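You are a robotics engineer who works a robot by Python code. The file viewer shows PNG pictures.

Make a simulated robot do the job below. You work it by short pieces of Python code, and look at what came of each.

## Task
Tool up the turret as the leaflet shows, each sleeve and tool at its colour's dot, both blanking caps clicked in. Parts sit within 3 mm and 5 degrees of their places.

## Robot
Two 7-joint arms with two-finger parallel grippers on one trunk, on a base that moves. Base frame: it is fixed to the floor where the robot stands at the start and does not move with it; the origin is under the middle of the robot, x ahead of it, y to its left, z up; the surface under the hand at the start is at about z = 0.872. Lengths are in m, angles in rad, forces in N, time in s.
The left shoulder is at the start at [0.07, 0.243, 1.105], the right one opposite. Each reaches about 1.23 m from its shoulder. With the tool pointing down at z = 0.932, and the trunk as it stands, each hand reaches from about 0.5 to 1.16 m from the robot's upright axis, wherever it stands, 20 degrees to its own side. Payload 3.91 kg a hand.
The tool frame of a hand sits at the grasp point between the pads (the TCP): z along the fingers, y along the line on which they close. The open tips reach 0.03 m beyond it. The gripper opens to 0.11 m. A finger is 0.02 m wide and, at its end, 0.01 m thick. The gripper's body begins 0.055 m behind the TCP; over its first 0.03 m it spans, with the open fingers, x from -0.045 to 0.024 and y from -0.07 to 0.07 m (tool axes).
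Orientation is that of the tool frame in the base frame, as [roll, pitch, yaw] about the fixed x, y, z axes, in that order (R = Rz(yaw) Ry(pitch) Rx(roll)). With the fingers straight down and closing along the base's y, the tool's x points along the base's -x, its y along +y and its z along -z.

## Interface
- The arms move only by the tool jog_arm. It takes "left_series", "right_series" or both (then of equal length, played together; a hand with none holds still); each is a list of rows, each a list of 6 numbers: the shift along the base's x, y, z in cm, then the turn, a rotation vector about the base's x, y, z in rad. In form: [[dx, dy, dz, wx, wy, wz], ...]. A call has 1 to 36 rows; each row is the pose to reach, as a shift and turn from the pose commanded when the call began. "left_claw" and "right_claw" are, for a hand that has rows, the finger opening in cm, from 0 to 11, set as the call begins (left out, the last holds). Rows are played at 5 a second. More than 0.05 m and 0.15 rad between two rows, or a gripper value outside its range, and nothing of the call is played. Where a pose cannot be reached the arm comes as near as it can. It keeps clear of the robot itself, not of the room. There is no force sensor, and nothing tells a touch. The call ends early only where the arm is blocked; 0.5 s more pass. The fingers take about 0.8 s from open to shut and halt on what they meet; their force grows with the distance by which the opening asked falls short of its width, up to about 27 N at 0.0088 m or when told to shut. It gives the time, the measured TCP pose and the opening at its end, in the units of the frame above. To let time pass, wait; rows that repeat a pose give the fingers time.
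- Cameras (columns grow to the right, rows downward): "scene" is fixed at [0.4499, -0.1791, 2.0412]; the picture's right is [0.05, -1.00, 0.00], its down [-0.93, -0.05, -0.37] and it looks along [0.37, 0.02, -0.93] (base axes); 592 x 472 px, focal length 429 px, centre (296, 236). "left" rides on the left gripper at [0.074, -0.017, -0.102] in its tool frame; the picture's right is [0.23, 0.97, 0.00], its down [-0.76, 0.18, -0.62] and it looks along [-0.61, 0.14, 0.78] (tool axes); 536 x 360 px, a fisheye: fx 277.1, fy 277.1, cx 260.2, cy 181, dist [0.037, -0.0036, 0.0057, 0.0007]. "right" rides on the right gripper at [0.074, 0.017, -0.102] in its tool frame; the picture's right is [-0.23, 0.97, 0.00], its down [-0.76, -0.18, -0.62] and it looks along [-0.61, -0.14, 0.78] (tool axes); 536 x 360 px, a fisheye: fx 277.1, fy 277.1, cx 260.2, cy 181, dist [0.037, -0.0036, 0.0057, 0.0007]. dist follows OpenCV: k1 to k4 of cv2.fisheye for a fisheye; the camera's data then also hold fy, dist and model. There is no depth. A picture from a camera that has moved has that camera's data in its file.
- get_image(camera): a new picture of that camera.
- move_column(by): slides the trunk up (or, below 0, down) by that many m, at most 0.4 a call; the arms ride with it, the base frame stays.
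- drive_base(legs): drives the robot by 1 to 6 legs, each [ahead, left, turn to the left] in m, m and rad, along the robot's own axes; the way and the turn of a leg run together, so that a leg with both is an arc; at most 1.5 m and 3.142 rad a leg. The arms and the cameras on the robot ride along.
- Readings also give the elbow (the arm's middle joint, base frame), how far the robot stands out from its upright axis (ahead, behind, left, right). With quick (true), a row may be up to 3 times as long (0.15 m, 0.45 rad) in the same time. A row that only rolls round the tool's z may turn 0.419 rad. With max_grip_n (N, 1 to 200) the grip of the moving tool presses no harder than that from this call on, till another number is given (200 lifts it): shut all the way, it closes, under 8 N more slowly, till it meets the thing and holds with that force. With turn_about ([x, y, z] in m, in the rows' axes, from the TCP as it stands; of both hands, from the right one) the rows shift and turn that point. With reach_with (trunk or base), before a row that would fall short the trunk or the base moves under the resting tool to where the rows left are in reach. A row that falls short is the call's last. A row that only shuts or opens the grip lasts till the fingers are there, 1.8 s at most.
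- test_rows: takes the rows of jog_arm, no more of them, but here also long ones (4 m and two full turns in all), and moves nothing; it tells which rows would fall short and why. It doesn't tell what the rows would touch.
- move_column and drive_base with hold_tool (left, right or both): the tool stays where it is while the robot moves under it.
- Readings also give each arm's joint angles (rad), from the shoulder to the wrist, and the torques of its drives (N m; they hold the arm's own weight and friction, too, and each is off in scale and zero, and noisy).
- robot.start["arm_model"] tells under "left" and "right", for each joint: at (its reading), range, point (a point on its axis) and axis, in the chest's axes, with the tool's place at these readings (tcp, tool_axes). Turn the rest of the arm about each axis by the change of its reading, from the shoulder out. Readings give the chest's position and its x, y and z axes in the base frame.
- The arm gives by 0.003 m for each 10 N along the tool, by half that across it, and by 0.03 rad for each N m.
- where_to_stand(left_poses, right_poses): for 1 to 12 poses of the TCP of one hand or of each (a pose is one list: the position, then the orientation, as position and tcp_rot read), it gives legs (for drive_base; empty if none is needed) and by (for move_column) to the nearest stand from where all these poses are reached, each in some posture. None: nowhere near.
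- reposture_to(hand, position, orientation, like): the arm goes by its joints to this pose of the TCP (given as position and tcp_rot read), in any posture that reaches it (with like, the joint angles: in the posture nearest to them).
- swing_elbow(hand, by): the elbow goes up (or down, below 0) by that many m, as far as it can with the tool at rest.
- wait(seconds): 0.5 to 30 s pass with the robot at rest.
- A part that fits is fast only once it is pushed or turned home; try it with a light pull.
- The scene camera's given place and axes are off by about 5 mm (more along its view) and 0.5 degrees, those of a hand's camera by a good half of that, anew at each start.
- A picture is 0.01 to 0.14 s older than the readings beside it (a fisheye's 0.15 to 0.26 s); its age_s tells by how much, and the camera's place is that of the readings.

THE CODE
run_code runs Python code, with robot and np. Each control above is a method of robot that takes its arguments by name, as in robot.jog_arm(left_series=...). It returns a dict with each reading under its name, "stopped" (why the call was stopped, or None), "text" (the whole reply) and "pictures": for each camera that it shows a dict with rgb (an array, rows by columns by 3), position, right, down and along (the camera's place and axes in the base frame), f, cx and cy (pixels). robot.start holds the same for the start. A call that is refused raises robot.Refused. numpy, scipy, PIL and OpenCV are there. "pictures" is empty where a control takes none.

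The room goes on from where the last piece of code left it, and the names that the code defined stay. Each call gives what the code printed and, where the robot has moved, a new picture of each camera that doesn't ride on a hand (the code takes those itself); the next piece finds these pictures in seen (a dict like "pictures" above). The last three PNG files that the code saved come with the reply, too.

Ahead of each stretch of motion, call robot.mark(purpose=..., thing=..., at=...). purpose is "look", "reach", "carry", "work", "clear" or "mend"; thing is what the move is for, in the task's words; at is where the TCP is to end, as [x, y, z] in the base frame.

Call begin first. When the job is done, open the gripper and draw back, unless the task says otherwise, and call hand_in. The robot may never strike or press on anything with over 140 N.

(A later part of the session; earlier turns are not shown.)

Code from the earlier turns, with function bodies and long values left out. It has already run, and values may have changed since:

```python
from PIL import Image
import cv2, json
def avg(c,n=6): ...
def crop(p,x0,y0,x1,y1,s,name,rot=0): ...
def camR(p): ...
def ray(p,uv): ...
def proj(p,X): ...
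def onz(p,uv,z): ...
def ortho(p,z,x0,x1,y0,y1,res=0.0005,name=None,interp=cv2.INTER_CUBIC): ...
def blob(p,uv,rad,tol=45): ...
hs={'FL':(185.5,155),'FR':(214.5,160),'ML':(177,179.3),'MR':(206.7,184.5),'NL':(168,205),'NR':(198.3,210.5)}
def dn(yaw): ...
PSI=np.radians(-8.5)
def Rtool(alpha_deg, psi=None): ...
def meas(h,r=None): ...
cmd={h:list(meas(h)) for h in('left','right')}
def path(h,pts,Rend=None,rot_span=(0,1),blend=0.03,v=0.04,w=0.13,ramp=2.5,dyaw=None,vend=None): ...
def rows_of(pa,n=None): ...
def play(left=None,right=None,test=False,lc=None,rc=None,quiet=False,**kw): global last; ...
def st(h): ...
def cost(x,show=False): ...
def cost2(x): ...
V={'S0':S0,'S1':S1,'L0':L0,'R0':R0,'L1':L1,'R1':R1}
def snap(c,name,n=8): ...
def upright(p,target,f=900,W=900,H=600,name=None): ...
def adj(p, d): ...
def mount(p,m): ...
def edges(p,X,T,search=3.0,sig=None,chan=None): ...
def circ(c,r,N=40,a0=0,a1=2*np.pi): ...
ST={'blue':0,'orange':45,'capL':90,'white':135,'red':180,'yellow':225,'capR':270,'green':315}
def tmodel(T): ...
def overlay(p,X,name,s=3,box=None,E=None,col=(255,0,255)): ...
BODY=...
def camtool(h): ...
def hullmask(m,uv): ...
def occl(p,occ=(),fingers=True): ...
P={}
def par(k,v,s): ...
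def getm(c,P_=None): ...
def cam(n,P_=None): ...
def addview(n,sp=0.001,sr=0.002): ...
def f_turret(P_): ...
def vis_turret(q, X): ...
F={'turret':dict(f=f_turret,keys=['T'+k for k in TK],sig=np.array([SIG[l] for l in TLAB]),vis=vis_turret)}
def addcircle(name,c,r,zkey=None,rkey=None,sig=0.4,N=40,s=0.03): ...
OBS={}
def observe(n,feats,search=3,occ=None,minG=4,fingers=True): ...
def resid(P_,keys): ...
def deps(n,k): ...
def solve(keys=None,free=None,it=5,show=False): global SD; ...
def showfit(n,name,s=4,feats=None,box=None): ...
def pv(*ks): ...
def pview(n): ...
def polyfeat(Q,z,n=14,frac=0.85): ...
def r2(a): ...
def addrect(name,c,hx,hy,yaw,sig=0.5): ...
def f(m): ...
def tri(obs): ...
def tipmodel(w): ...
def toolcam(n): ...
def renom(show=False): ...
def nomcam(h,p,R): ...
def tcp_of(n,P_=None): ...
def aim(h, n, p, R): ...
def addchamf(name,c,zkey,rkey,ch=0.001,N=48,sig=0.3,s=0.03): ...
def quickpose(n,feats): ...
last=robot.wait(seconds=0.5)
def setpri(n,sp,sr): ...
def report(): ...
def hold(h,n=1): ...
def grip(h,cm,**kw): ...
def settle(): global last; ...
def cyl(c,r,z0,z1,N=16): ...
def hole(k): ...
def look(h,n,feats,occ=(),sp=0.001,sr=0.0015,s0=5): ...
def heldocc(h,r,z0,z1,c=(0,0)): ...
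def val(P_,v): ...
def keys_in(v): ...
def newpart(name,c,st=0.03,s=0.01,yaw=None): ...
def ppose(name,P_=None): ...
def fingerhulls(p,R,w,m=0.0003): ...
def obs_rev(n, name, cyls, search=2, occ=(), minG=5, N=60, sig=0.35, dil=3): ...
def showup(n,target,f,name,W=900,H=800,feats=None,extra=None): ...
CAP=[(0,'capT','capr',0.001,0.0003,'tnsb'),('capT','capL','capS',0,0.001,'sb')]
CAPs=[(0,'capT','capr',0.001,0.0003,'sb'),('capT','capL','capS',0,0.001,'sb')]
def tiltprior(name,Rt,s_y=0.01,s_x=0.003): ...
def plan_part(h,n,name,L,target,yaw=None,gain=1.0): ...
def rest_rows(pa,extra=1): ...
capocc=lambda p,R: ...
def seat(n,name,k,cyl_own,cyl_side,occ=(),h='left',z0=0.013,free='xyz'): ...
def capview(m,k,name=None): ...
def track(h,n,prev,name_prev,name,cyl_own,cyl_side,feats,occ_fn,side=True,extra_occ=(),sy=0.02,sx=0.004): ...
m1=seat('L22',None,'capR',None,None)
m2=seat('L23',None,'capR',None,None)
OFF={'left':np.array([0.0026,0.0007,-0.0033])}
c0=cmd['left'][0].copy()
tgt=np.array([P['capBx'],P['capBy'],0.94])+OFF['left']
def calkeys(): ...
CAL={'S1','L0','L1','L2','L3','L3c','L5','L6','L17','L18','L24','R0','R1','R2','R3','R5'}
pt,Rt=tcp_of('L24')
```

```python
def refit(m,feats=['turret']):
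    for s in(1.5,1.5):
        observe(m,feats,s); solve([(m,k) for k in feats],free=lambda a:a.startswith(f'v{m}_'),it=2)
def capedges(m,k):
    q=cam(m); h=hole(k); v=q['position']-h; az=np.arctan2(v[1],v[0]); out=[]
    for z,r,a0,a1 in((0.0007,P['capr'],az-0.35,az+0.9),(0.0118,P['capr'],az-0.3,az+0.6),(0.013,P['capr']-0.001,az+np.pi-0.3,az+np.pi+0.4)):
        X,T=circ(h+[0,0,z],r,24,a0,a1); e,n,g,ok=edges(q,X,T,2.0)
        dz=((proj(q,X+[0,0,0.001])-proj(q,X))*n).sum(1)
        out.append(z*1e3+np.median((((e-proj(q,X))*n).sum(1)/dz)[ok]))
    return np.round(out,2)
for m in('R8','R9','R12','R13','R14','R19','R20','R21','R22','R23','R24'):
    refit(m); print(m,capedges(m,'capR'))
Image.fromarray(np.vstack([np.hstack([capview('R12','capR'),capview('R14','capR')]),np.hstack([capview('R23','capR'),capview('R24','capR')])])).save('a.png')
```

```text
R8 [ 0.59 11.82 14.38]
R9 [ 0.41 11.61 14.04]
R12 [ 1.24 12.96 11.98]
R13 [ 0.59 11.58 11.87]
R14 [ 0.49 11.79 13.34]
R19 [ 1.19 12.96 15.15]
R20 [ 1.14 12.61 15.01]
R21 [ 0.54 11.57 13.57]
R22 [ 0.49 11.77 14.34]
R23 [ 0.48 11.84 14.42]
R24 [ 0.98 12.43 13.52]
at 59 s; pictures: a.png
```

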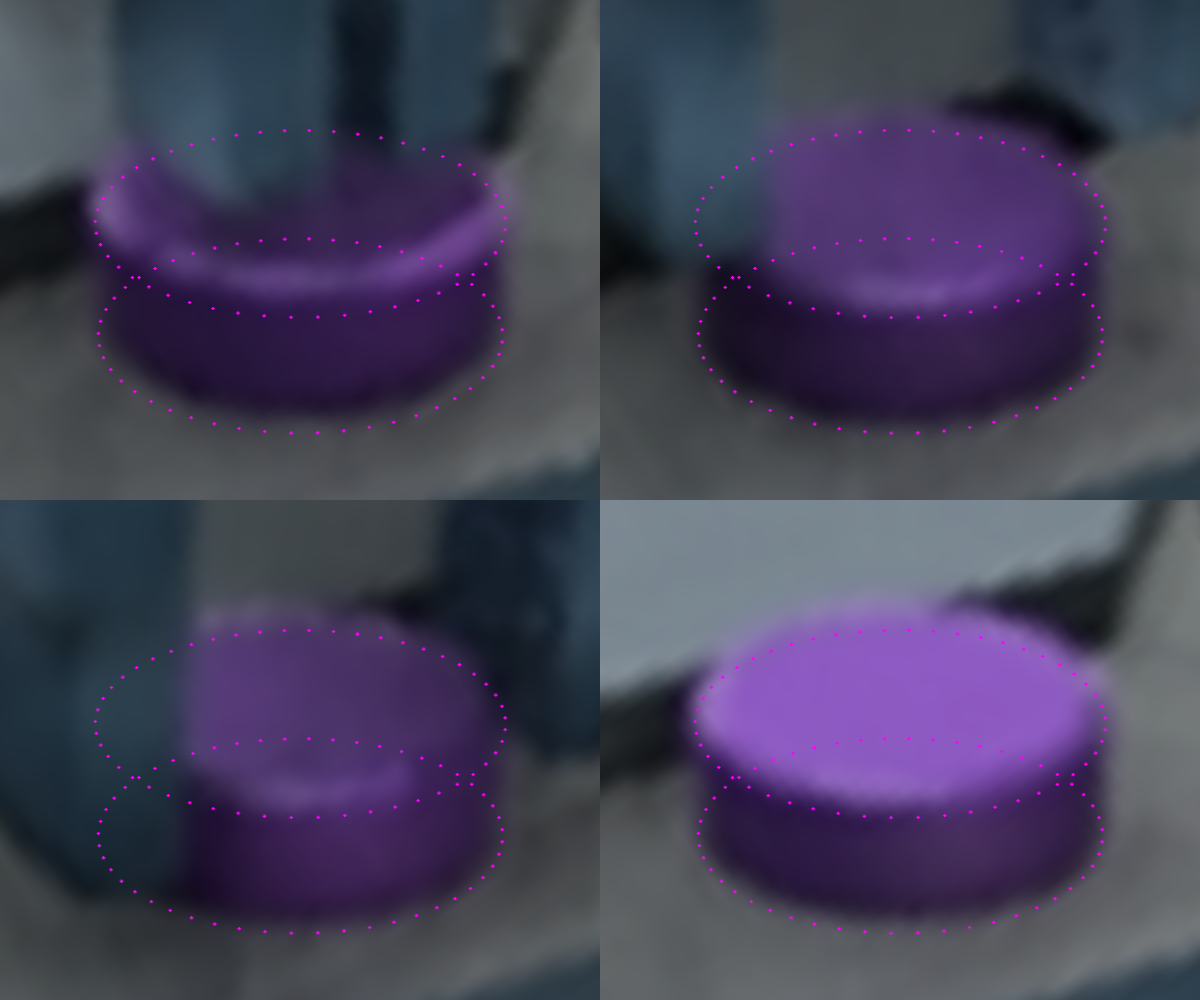

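```python
def zres(m,X,T,s=2.0):
    q=cam(m); e,n,g,ok=edges(q,X,T,s); dz=((proj(q,X+[0,0,0.001])-proj(q,X))*n).sum(1)
    return np.median((((e-proj(q,X))*n).sum(1)/dz)[ok])
def ringedge(k,ap,z,s0,s1):
    a=np.radians(ST[k])+P['Tyaw']; u=np.array([np.cos(a),np.sin(a),0]); t=np.array([-u[1],u[0],0]); s=np.linspace(s0,s1,25)
    return np.array([P['Tx'],P['Ty'],z])+ap*u+s[:,None]*t,np.tile(t,(25,1))
for m in('R3','R5','R8','R12','R14','R19','R22','R23','R24'):
    q=cam(m); out=[zres(m,*ringedge('capR',P['Tar'],P['Tzr'],-0.045,0.03)),zres(m,*ringedge('yellow',P['Tar'],P['Tzr'],0.0,0.05)),zres(m,*ringedge('yellow',P['Tah'],P['Tzh'],-0.02,0.03))]
    for k in('yellow','green'):
        v=q['position']-hole(k); az=np.arctan2(v[1],v[0]); out.append(zres(m,*circ(hole(k),P['Trhole'],24,az-0.7,az+0.7)))
    print(m,np.round(out,2),capedges(m,'capR'))
ims=[upright(cam(m),hole('capR')+[0,0,0.005],2200,600,450)[0] for m in('R12','R14','R23','R24')]
Image.fromarray(np.vstack([np.hstack(ims[:2]),np.hstack(ims[2:])])).save('a.png')
```

```text
R3 [ 0.26 -0.21 -0.62  0.38  0.64] [ 1.84 12.49 12.48]
R5 [ 0.07 -0.44 -0.76  0.33  0.26] [ 1.46 11.29 12.22]
R8 [ 0.06 -0.4  -0.73  0.34  0.2 ] [ 0.59 11.82 14.38]
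R12 [ 0.09 -0.42 -0.75  0.38  0.33] [ 1.24 12.96 11.98]
R14 [ 0.06 -0.42 -0.8   0.41  0.2 ] [ 0.49 11.79 13.34]
R19 [ 0.15 -0.38 -0.71  0.43  0.3 ] [ 1.19 12.96 15.15]
R22 [ 0.06 -0.41 -0.79  0.43  0.25] [ 0.49 11.77 14.34]
R23 [ 0.08 -0.37 -0.78  0.43  0.21] [ 0.48 11.84 14.42]
R24 [ 0.36 -0.19 -0.55  0.48  0.82] [ 0.98 12.43 13.52]
at 59 s; pictures: a.png
```

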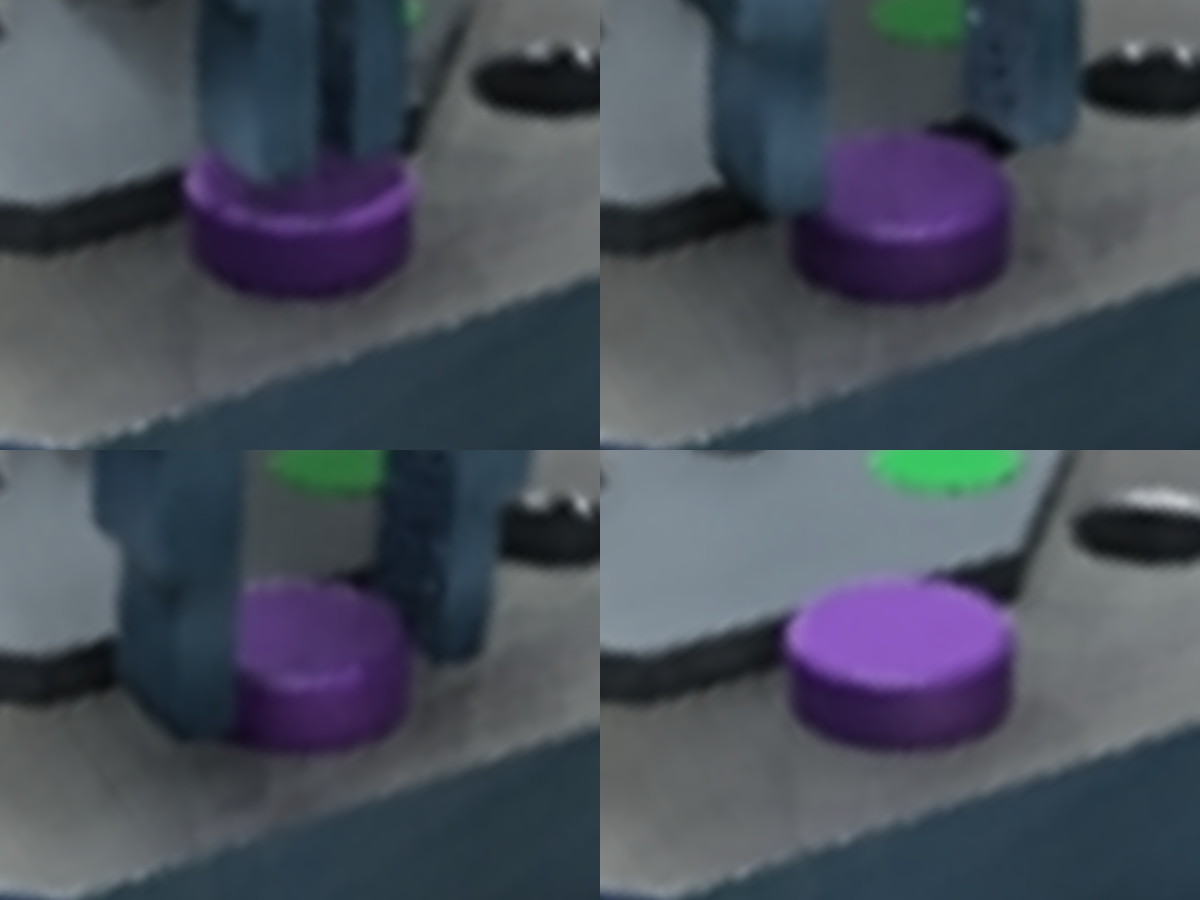

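```python
p,R=aim('left','L24',[P['capBx'],P['capBy'],P['capz']+0.022],Rtool(90))
play(path('left',[p],R,v=0.012))
grip('left',0)
snap('left','L25'); addview('L25',0.001,0.0015); V['L25']['occ']=[cyl([P['capBx'],P['capBy']],0.02,0.875,0.897)]
for s in(4,2,1.5):
    observe('L25',['rackS','sred','sblue'],s); solve([('L25',k) for k in('rackS','sred','sblue')],free=lambda a:a.startswith('vL25_'),it=2)
pt,Rt=tcp_of('L25'); print('cap in tool',Rt.inv().apply([P['capBx'],P['capBy'],P['capz']]-pt)*1e3)
newpart('hd0',[P['capBx'],P['capBy'],P['capz']])
h=hole('capL'); c0=cmd['left'][0].copy()
tgt=h+[0,0,0.022+P['capL']+0.007]+OFF['left']
robot.mark(purpose='carry',thing='second blanking cap',at=list(h+[0,0,0.035]))
play(path('left',[[c0[0],c0[1],1.005],[tgt[0],tgt[1],1.01],tgt],blend=[0.05,0.03])); settle()
CAPs2=[(0,'capT','capr',0.001,0.0003,'sb'),('capT','capL','capS',0,0.001,'s')]
occR=[cyl(hole('capR'),0.02,0.918,0.932)]
c,R=track('left','L26','L25','hd0','hd1',CAP,CAPs2,['turret'],capocc,extra_occ=occR)
print('bottom - hole',(c+R.apply([0,0,-P['capL']])-h)*1e3)
showfit('L26','c.png',2,box=[0,0,536,300])
showup('L26',c-[0,0,0.015],2500,'a.png',feats=['hd1']); showup('R26',c-[0,0,0.02],4500,'b.png',feats=['hd1']);
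```

```text
left t 60.1 pos [0.709  0.0801 0.9141] err mm [-0.6 -0.2  1.3] rot mrad [-2.3 -1.9  0.6] w 0.0517 
   q [1.47, 0.84, -1.466, 2.29, 1.534, -1.628, -0.279] tau [28.14, 0.85, 14.03, -0.25, -0.07, 0.3, 0.2] chest z 1.1102
left t 61.1 pos [0.7071 0.0793 0.9145] err mm [-2.5 -1.   1.7] rot mrad [-0.2 -1.   0.6] w 0.0347 
   q [1.47, 0.84, -1.466, 2.29, 1.534, -1.632, -0.279] tau [30.02, 2.19, 14.9, -2.03, 0.28, 0.09, 0.05] chest z 1.1102
cap in tool [ 0.5288  1.0082 19.0923]
left t 63.8 pos [ 0.7688 -0.1521  0.9731] err mm [-3.  -4.5  0.9] rot mrad [-0.2 -1.   0.6] w 0.0347 
   q [1.574, 0.36, -1.459, 1.951, 1.611, -1.667, -0.131] tau [35.07, -1.79, 15.05, -3.66, 0.37, 0.2, 0.26] chest z 1.1097
L26 [-0.6  1.2 -0.3  0.4 -0.2 -0.1]
hd1 top [ 0.7692 -0.15    0.9561] tilt [-33.9   1. ] in tool [ 1.6226 -0.1421 18.5559] tcp [ 0.7691 -0.1515  0.9747] cmd-true [ 2.6873  3.9028 -2.5155]
bottom - hole [-0.0651 -2.5901  9.6727]
at 64 s; pictures: scene, c.png, a.png, b.png
```

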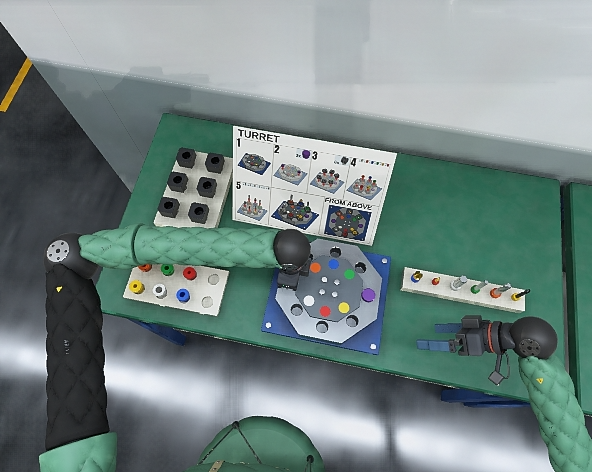

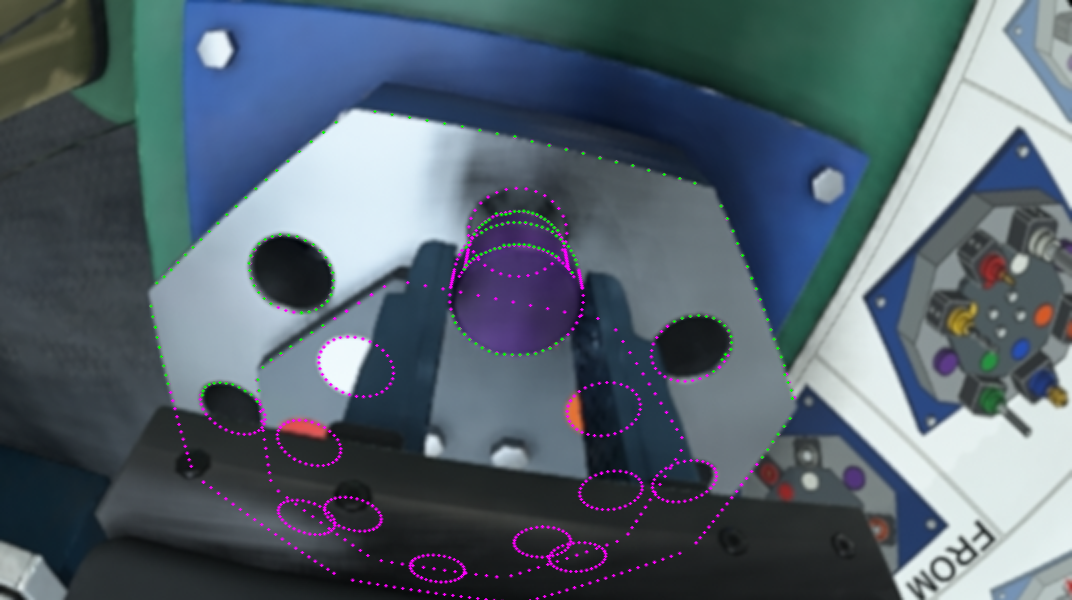

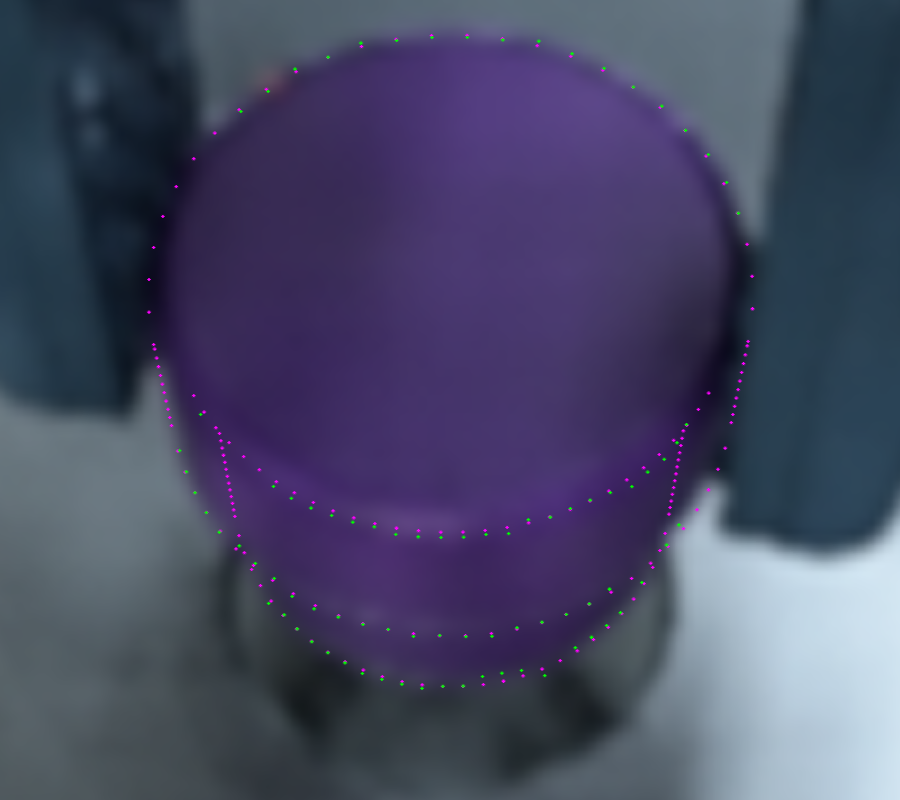

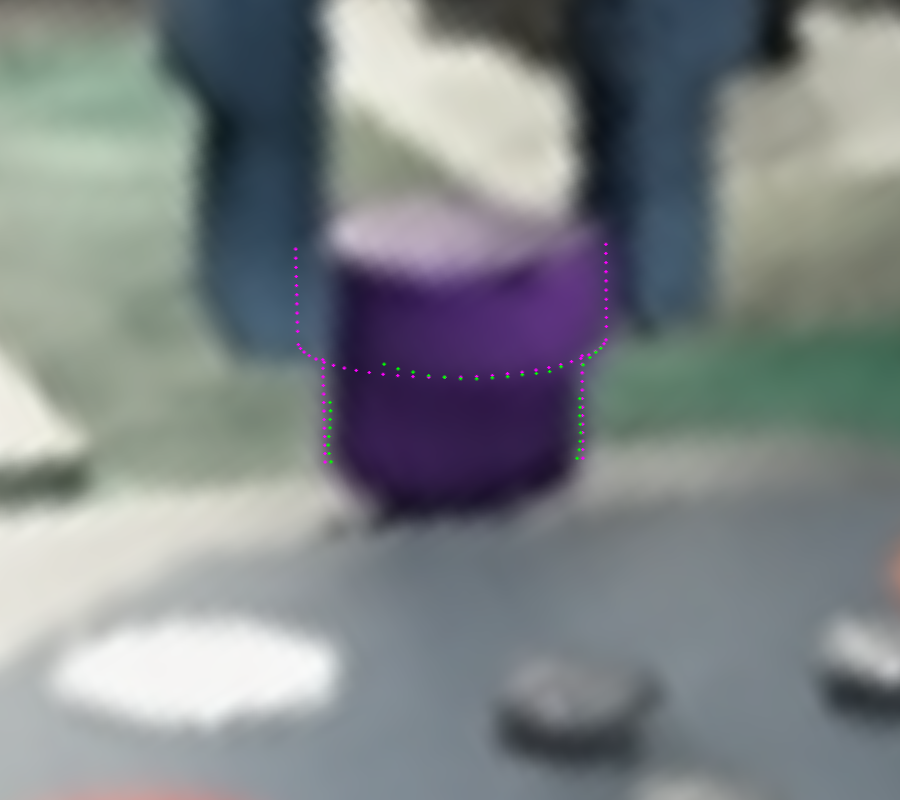

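```python
h=hole('capL')
p,R=plan_part('left','L26','hd1',P['capL'],h+[0,0,0.003],gain=0.5)
play(path('left',[p+[0,0,0.002],p+[0,0,-0.008]],R,v=0.005,blend=0.003,rot_span=(0,0.4))); settle()
c,R=track('left','L27','L26','hd1','hd2',CAP[:1],CAPs[:1],['turret'],capocc,extra_occ=occR)
print('bottom - hole',(c+R.apply([0,0,-P['capL']])-h)*1e3)
showup('L27',c-[0,0,0.015],2500,'a.png',feats=['hd2']); showup('R27',c-[0,0,0.02],4500,'b.png',feats=['hd2']);
```

```text
left t 65.9 pos [ 0.7683 -0.148   0.9624] err mm [-3.5 -2.1  4.9] rot mrad [-5.4  3.8  1.7] w 0.0347 
   q [1.569, 0.365, -1.48, 1.955, 1.602, -1.66, -0.134] tau [32.61, 2.82, 13.6, -2.4, 0.1, -1.32, 0.09] chest z 1.1097
L27 [-1.   0.9  1.   0.1 -0.  -0.6]
hd2 top [ 0.7687 -0.1468  0.9441] tilt [-42.5   8.8] in tool [ 1.4118 -0.2181 19.0902] tcp [ 0.7688 -0.1484  0.9632] cmd-true [ 3.0681  2.5771 -5.6719]
bottom - hole [-0.7669  0.281  -2.3679]
at 66 s; pictures: scene, a.png, b.png
```

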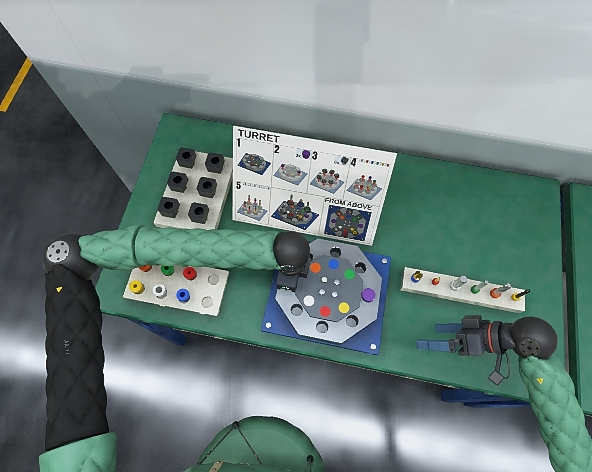

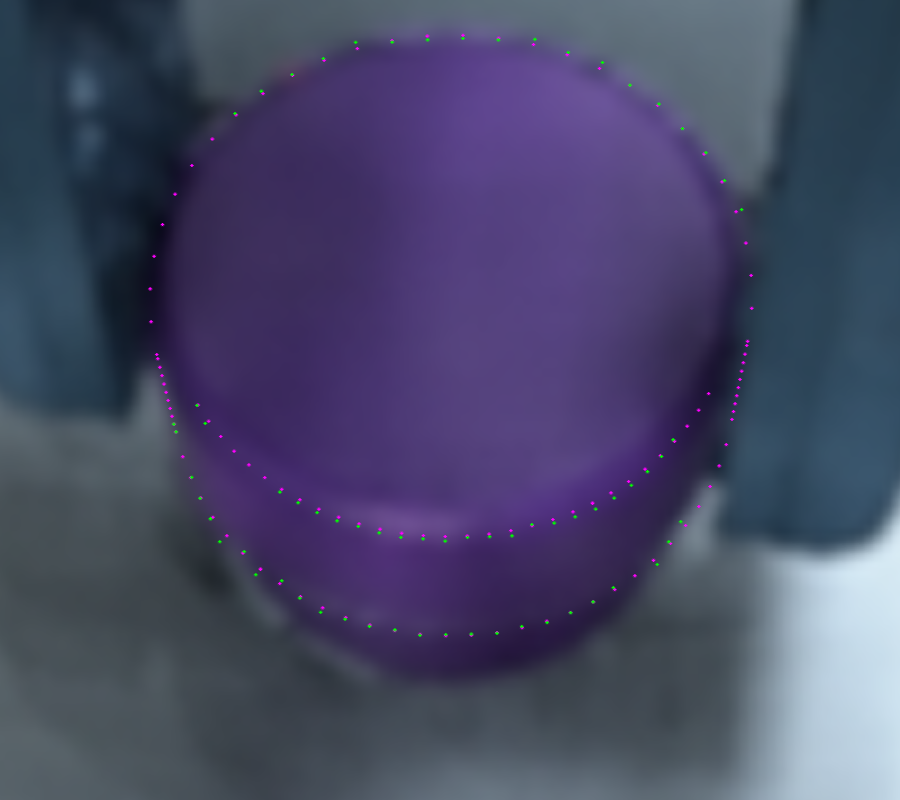

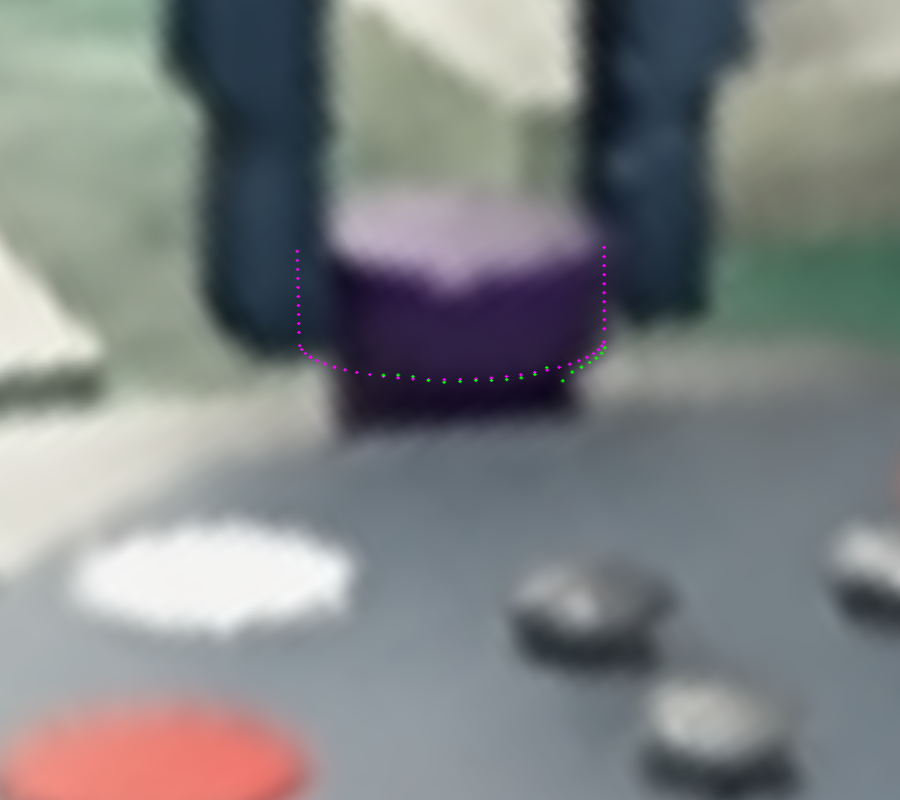

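```python
c0=cmd['left'][0].copy()
play(path('left',[c0+[0.0004,-0.002,0.001],c0+[0.0004,-0.002,-0.006]],None,v=0.004,blend=0.002)); settle()
c,R=track('left','L28','L27','hd2','hd3',CAP[:1],CAPs[:1],['turret'],capocc,extra_occ=occR,side=False)
print('top - hole',(c-h)*1e3)
showup('L28',c-[0,0,0.015],2500,'a.png',feats=['hd3']);
```

```text
left t 67.5 pos [ 0.7691 -0.1492  0.955 ] err mm [-3.1 -1.3  3.5] rot mrad [-6.2  4.9 -0.3] w 0.0347 
   q [1.562, 0.363, -1.485, 1.953, 1.592, -1.655, -0.134] tau [35.29, 0.97, 16.52, -0.52, 0.22, -0.39, 0.23] chest z 1.1097
L28 [-0.7  0.1  0.1 -0.2 -0.2 -0.3]
hd3 top [ 0.7689 -0.146   0.9386] tilt [-34.   12.9] in tool [ 3.1653 -0.6552 16.4141] tcp [ 0.7691 -0.1494  0.9549] cmd-true [ 3.096   1.5199 -3.4477]
top - hole [-0.3184  2.3757 20.832 ]
at 68 s; pictures: scene, a.png
```

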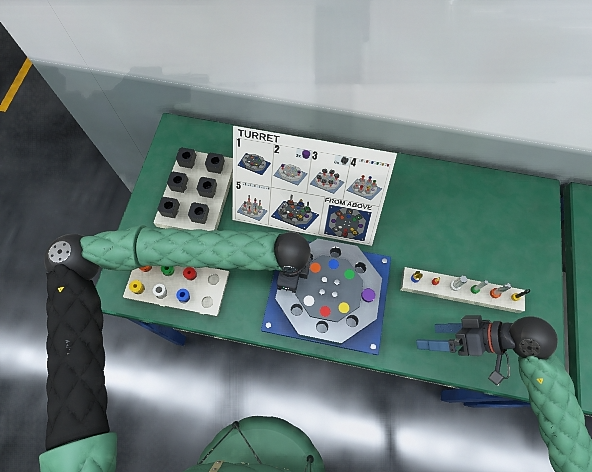

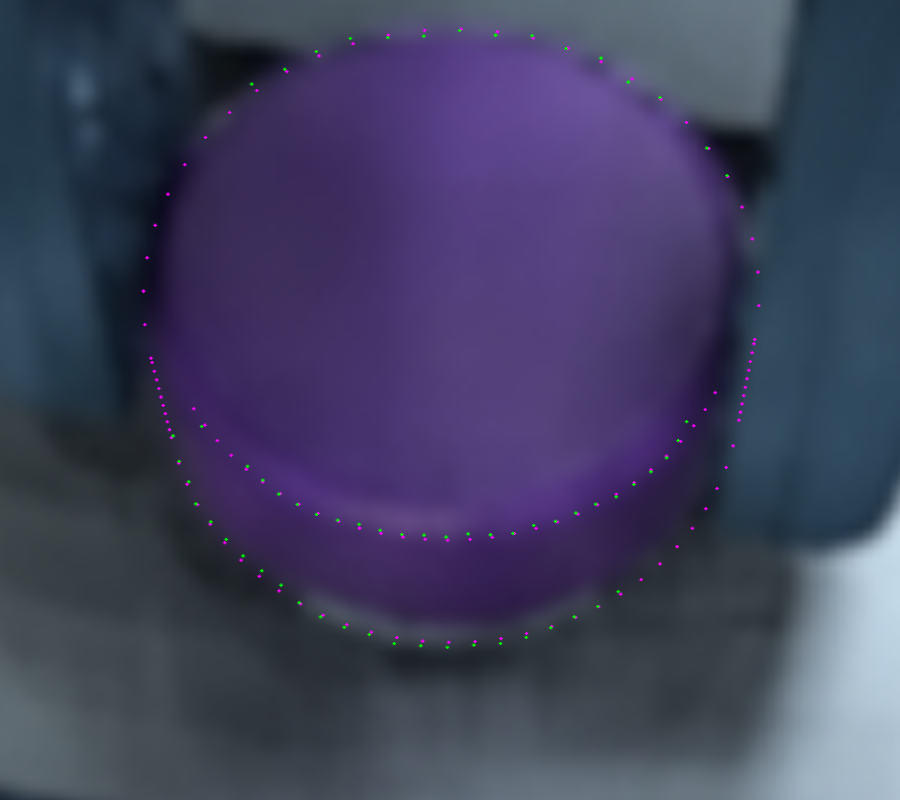

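```python
robot.mark(purpose='work',thing='second blanking cap: press until it clicks',at=list(h+[0,0,0.032]))
c0=cmd['left'][0].copy()
def seat2(n,k,occ=(),hh='left'):
    o='right' if hh=='left' else 'left'; m=o[0].upper()+n[1:]
    look(hh,n,['turret'],[cyl(hole(k),0.02,0.918,0.935)]+list(occ)); pt,Rt=tcp_of(n); fh=fingerhulls(pt,Rt,last[hh+'_width'])
    snap(o,m); addview(m,0.0012,0.0015); V[m]['occ']=fh+[cyl(hole(k),0.02,0.918,0.935),cyl(pt,0.08,pt[2]+0.05,1.3)]+list(occ)
    for s in(4,2,1.5):
        observe(m,['turret'],s); solve([(m,'turret')],free=lambda a:a.startswith(f'v{m}_'),it=2)
    print('tcp',pt,'cmd-true',(cmd[hh][0]-pt)*1e3,'side',capedges(m,k),'own',capedges(n,k))
    return m
play(path('left',[c0+[0,-0.0003,-0.006]],None,v=0.003)); settle()
m1=seat2('L29','capL',occR)
play(path('left',[c0+[0,-0.0003,-0.0135]],None,v=0.003)); settle()
m2=seat2('L30','capL',occR)
Image.fromarray(np.vstack([np.hstack([capview(m1,'capL'),capview(m2,'capL')]),np.hstack([capview('L29','capL'),capview('L30','capL')])])).save('a.png')
```

```text
left t 69.1 pos [ 0.7697 -0.1483  0.9492] err mm [-2.5 -0.1  3.7] rot mrad [-3.4  3.5  1.7] w 0.0347 
   q [1.557, 0.361, -1.491, 1.953, 1.583, -1.653, -0.133] tau [33.19, -0.74, 12.92, -0.73, 0.22, -0.11, 0.13] chest z 1.1098
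L29 [-1.   0.3 -0.4  0.2 -0.3 -0.6]
tcp [ 0.7691 -0.1496  0.9504] cmd-true [ 3.1001  1.4241 -4.8787] side [ 0.78 13.79 13.72] own [ 1.57 13.44 14.13]
left t 70.9 pos [ 0.7701 -0.1489  0.947 ] err mm [-2.1 -0.7  9. ] rot mrad [-1.9  0.2  0.6] w 0.0347 
   q [1.553, 0.361, -1.492, 1.95, 1.58, -1.651, -0.136] tau [24.66, -0.01, 8.23, -3.67, -0.75, 0.74, -0.03] chest z 1.1105
L30 [-1.1 -0.8 -0.2 -0.2 -0.5 -0.5]
tcp [ 0.7692 -0.1495  0.9492] cmd-true [  3.0791   1.3034 -11.2099] side [-0.   13.26 13.06] own [ 0.36 11.84 13.6 ]
at 71 s; pictures: scene, a.png
```

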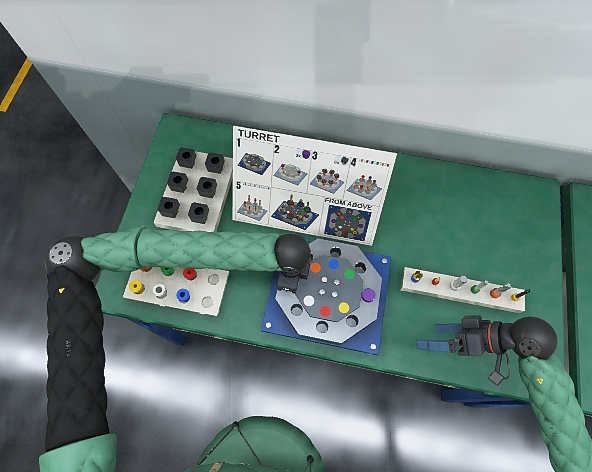

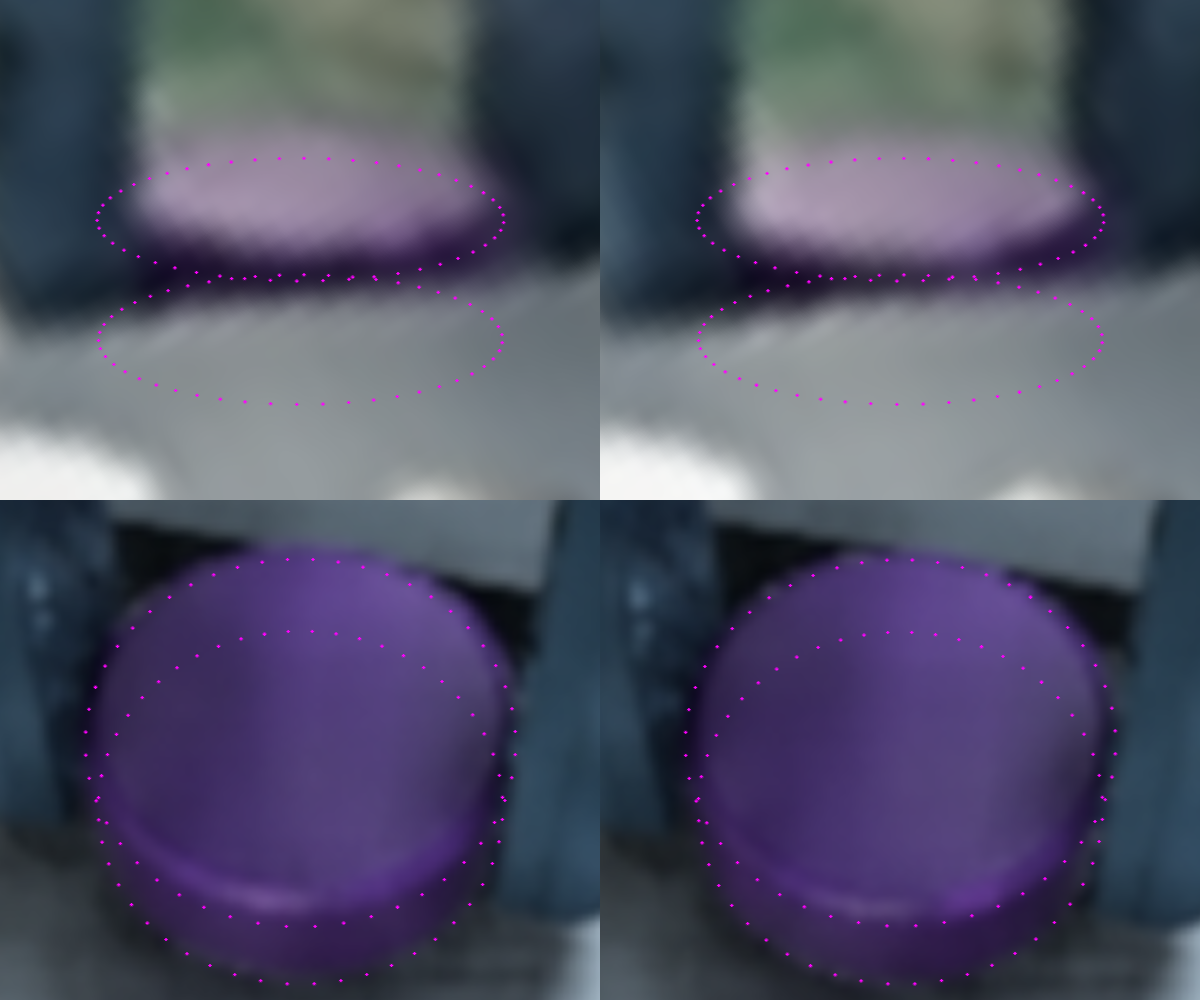

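```python
robot.mark(purpose='work',thing='second blanking cap: light pull to check it',at=list(h+[0,0,0.035]))
c0=cmd['left'][0].copy()
play(path('left',[c0+[0,0,0.0067]],None,v=0.004))
grip('left',0,max_grip_n=2)
m1=seat2('L31','capL',occR)
c0=cmd['left'][0].copy()
play(path('left',[c0+[0,0,0.0055]],None,v=0.002)); settle(); st('left')
m2=seat2('L32','capL',occR)
Image.fromarray(np.vstack([np.hstack([capview(m1,'capL'),capview(m2,'capL')]),np.hstack([capview('L31','capL'),capview('L32','capL')])])).save('a.png')
```

```text
left t 72.4 pos [ 0.7702 -0.1489  0.947 ] err mm [-2.  -0.7  2.3] rot mrad [-2.3  4.3 -0.3] w 0.0347 
   q [1.553, 0.361, -1.491, 1.951, 1.583, -1.653, -0.136] tau [35.41, 4.42, 15.33, -1.25, -0.37, -0.83, -0.04] chest z 1.1094
left t 73.2 pos [ 0.77   -0.1488  0.9467] err mm [-2.2 -0.6  2. ] rot mrad [-3.3 -2.6 -1.4] w 0.0353 
   q [1.555, 0.363, -1.491, 1.957, 1.576, -1.651, -0.133] tau [34.05, 1.7, 14.53, -1.25, -0.1, -0.7, -0.08] chest z 1.11
L31 [-0.2  1.  -0.2  0.3 -0.2  0.1]
tcp [ 0.7688 -0.1493  0.9489] cmd-true [ 3.4117  1.1866 -4.2202] side [ 1.05 13.35 13.17] own [-0.01 11.59 13.42]
left t 74.9 pos [ 0.7683 -0.148   0.9515] err mm [-3.9  0.2  1.3] rot mrad [-0.7  1.1 -1.4] w 0.0359 
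   q [1.557, 0.363, -1.487, 1.955, 1.583, -1.658, -0.134] tau [37.2, 1.99, 17.33, -3.4, -0.32, -0.08, 0.05] chest z 1.11
left t 75.4 pos [ 0.7684 -0.1481  0.9515] err mm [-3.8  0.1  1.3] rot mrad [-0.7  1.1 -1.4] w 0.0359 
   q [1.557, 0.363, -1.487, 1.955, 1.583, -1.658, -0.134] tau [37.43, 0.9, 17.73, -1.44, -0.26, 0.03, 0.17] chest z 1.11
L32 [-1.   0.4 -0.4  0.2 -0.3 -0.5]
tcp [ 0.7693 -0.1487  0.9526] cmd-true [ 2.9546  0.5382 -2.446 ] side [ 0.17 13.23 13.17] own [ 0.24 11.49 13.1 ]
at 75 s; pictures: scene, a.png
```

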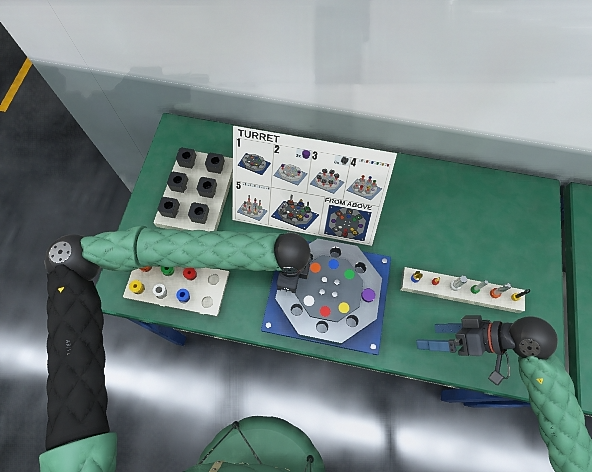

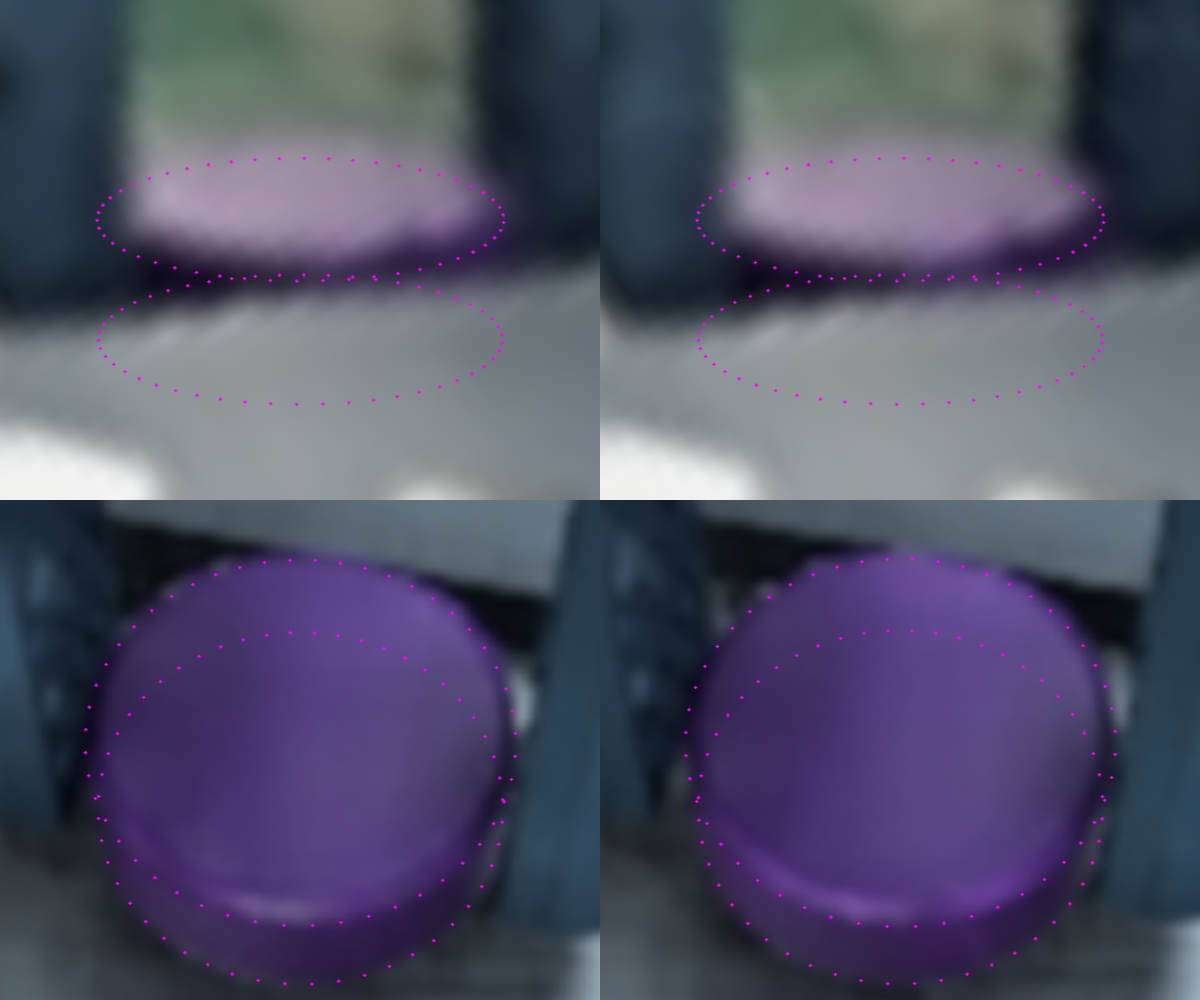

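```python
upright(cam('L26'),[0.985,-0.14,0.935],2600,1100,900,'a.png')
for k,v,s in(('hi',0.018,.004),('ho',0.026,.004),('hw',0.021,.004),('hcc',0.005,.002),('hH',0.03,.006),('hb',0.0125,.002),('hz',0.94,0.02),('hL',0.06,0.01),('hS',0.0149,0.001)): par(k,v,s)
def hpoly(P_):
    i,o,w,c=P_['hi'],P_['ho'],P_['hw'],P_['hcc']
    return np.array([[o,w-c],[o-c,w],[-i,w],[-i,-w],[o-c,-w],[o,-w+c]])
def hhull(name,P_=None,shank=True):
    P_=P_ or P; c,R=ppose(name,P_); Q=hpoly(P_)
    return c+R.apply(np.r_[np.c_[Q,np.zeros(6)],np.c_[Q,np.full(6,-P_['hH'])]])
def obs_holder(n,name,search=2,occ=(),minG=2.5,zkey=None,shank=False,sig=0.35):
    q=cam(n); c,R=ppose(name); v=R.inv().apply(q['position']-c); Q=hpoly(P)
    H,W=q['rgb'].shape[:2]; m=np.zeros((H,W),np.uint8)
    for o in occ: hullmask(m,proj(q,o))
    if q['cam']!='scene': cv2.fillPoly(m,[BODY[q['cam']].astype(np.int32)],1)
    m=cv2.dilate(m,np.ones((5,5),np.uint8))
    D=np.roll(Q,-1,0)-Q; nrm=np.c_[D[:,1],-D[:,0]]; nrm/=np.linalg.norm(nrm,axis=1)[:,None]; front=((v[:2]-Q)*nrm).sum(1)>0
    it=[]  # edge index, fraction along, depth fraction, kind, sigma
    for j in range(6):
        k=14 if np.linalg.norm(D[j])>0.015 else 3
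        for f in 0.5+np.linspace(-.5,.5,k)*(0.85 if k>3 else 0.35):
            it.append((j,f,0,0,sig*(2.5 if front[j] else 1)))
            if front[j]: it.append((j,f,1,0,sig*2))
        if front[j]!=front[j-1]:
            for f in np.linspace(0.12,0.88,12): it.append((j,0,f,1,sig))
    it=np.array(it); J=it[:,0].astype(int); A=np.arange(36)*np.pi/18
    az=np.arctan2(v[1],v[0]); al=np.arccos(min(1,P['hS']/np.hypot(*v[:2])))
    SA=np.r_[np.full(14,az-al),np.full(14,az+al),az+np.linspace(-al,al,24)*0.92] if shank else np.zeros(0)
    SF=np.r_[np.linspace(0.1,0.9,14),np.linspace(0.1,0.9,14),np.ones(24)] if shank else np.zeros(0)
    def f(P_):
        c,R=ppose(name,P_); Q=hpoly(P_); D=np.roll(Q,-1,0)-Q
        if zkey: c=np.array([c[0],c[1],P_[zkey]])
        X=np.c_[Q[J]+D[J]*it[:,1:2],-it[:,2]*P_['hH']]; T=np.where(it[:,3:4]>0,[0,0,1.],np.c_[D[J]/np.linalg.norm(D[J],axis=1)[:,None],np.zeros(len(J))])
        Xb,Tb=circ([0,0,-0.0006],P_['hb'],36)
        Xs=np.c_[P_['hS']*np.cos(SA),P_['hS']*np.sin(SA),-(P_['hH']+(P_['hL']-0.001-P_['hH'])*SF)]; Ts=np.where(SF[:,None]<1,[0,0,1.],np.c_[-np.sin(SA),np.cos(SA),0*SA])
        return c+R.apply(np.r_[X,Xb,Xs]),R.apply(np.r_[T,Tb,Ts])
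    k=name+'@'+n; F[k]=dict(f=f,keys=[name+x for x in('xyabc' if zkey else 'xyzabc')]+['hi','ho','hw','hcc','hH','hb']+([zkey] if zkey else [])+(['hS','hL'] if shank else []),sig=np.r_[it[:,4],np.full(36,sig*2.5),np.full(len(SA),sig*1.3)])
    X,T=f(P); e,nr,g,ok=edges(q,X,T,search); ui=np.clip(np.round(proj(q,X)).astype(int),0,[W-1,H-1])
    ok&=(g>minG)&(m[ui[:,1],ui[:,0]]==0)
    if shank:
        m2=np.zeros_like(m); hullmask(m2,proj(q,hhull(name))); m2=cv2.dilate(m2,np.ones((3,3),np.uint8)); ok[-len(SA):]&=m2[ui[-len(SA):,1],ui[-len(SA):,0]]==0
    OBS[n,k]=(np.where(ok)[0],e[ok],nr[ok]); return (n,k)
HN=list(hs)
for k,uv in hs.items():
    c=onz(cam('S1'),np.array(uv)+[0.3,-0.1],0.937)[0]; newpart('H'+k,c,st=0.002,yaw=PSI+np.pi/2)
P['hz']=0.937
def sync():
    for k in HN: P['H'+k+'z']=P['hz']
def rack_obs(n,names,s,left=None):
    q=cam(n); ks=[]; fh=[] if V[n]['cam']=='scene' else fingerhulls(*tcp_of(n),V[n].get('w',0.11),0.001)
    for k in names:
        d=lambda j:np.linalg.norm(ppose('H'+j)[0]-q['position'])
        ks.append(obs_holder(n,'H'+k,s,fh+[hhull('H'+j) for j in (left or HN) if j!=k and d(j)<d(k)],zkey='hz'))
    return ks
isH=lambda a:a[0]=='H' or a in('hi','ho','hw','hcc','hH','hb','hz')
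for s in(4,3,2,1.5):
    ks=rack_obs('S1',HN,min(s,1.5))+rack_obs('L1',['NR','NL','MR','FL','ML'],s)+rack_obs('L2',['NR'],s)+rack_obs('R0',['NR','ML','FL'],min(s,2))
    solve(ks,free=isH,it=3); sync()
pv('hi','ho','hw','hcc','hH','hb','hz')
for k in HN: pv(*['H'+k+x for x in 'xyc'])
showup('L2',ppose('HNR')[0]-[0,0,0.015],2500,'b.png',feats=['H']); showup('S1',[1.04,0.155,0.92],4500,'c.png',feats=['H'],H=1000);
```

```text
hi=17.95(0.23)  ho=27.29(0.23)  hw=23.52(0.11)  hcc=5.75(0.22)  hH=33.74(0.31)  hb=12.17(0.15)  hz=936.86(0.14)
HFLx=1136.87(0.31)  HFLy=186.53(0.31)  HFLc=1423.97(21.18)
HFRx=1123.35(0.38)  HFRy=97.47(0.34)  HFRc=1439.17(23.82)
HMLx=1052.83(0.21)  HMLy=199.60(0.27)  HMLc=1418.80(14.79)
HMRx=1039.43(0.26)  HMRy=111.26(0.28)  HMRc=1383.70(17.63)
HNLx=969.19(0.20)  HNLy=212.97(0.25)  HNLc=1393.76(10.14)
HNRx=955.83(0.14)  HNRy=123.90(0.21)  HNRc=1418.21(4.96)
at 75 s; pictures: a.png, b.png, c.png
```

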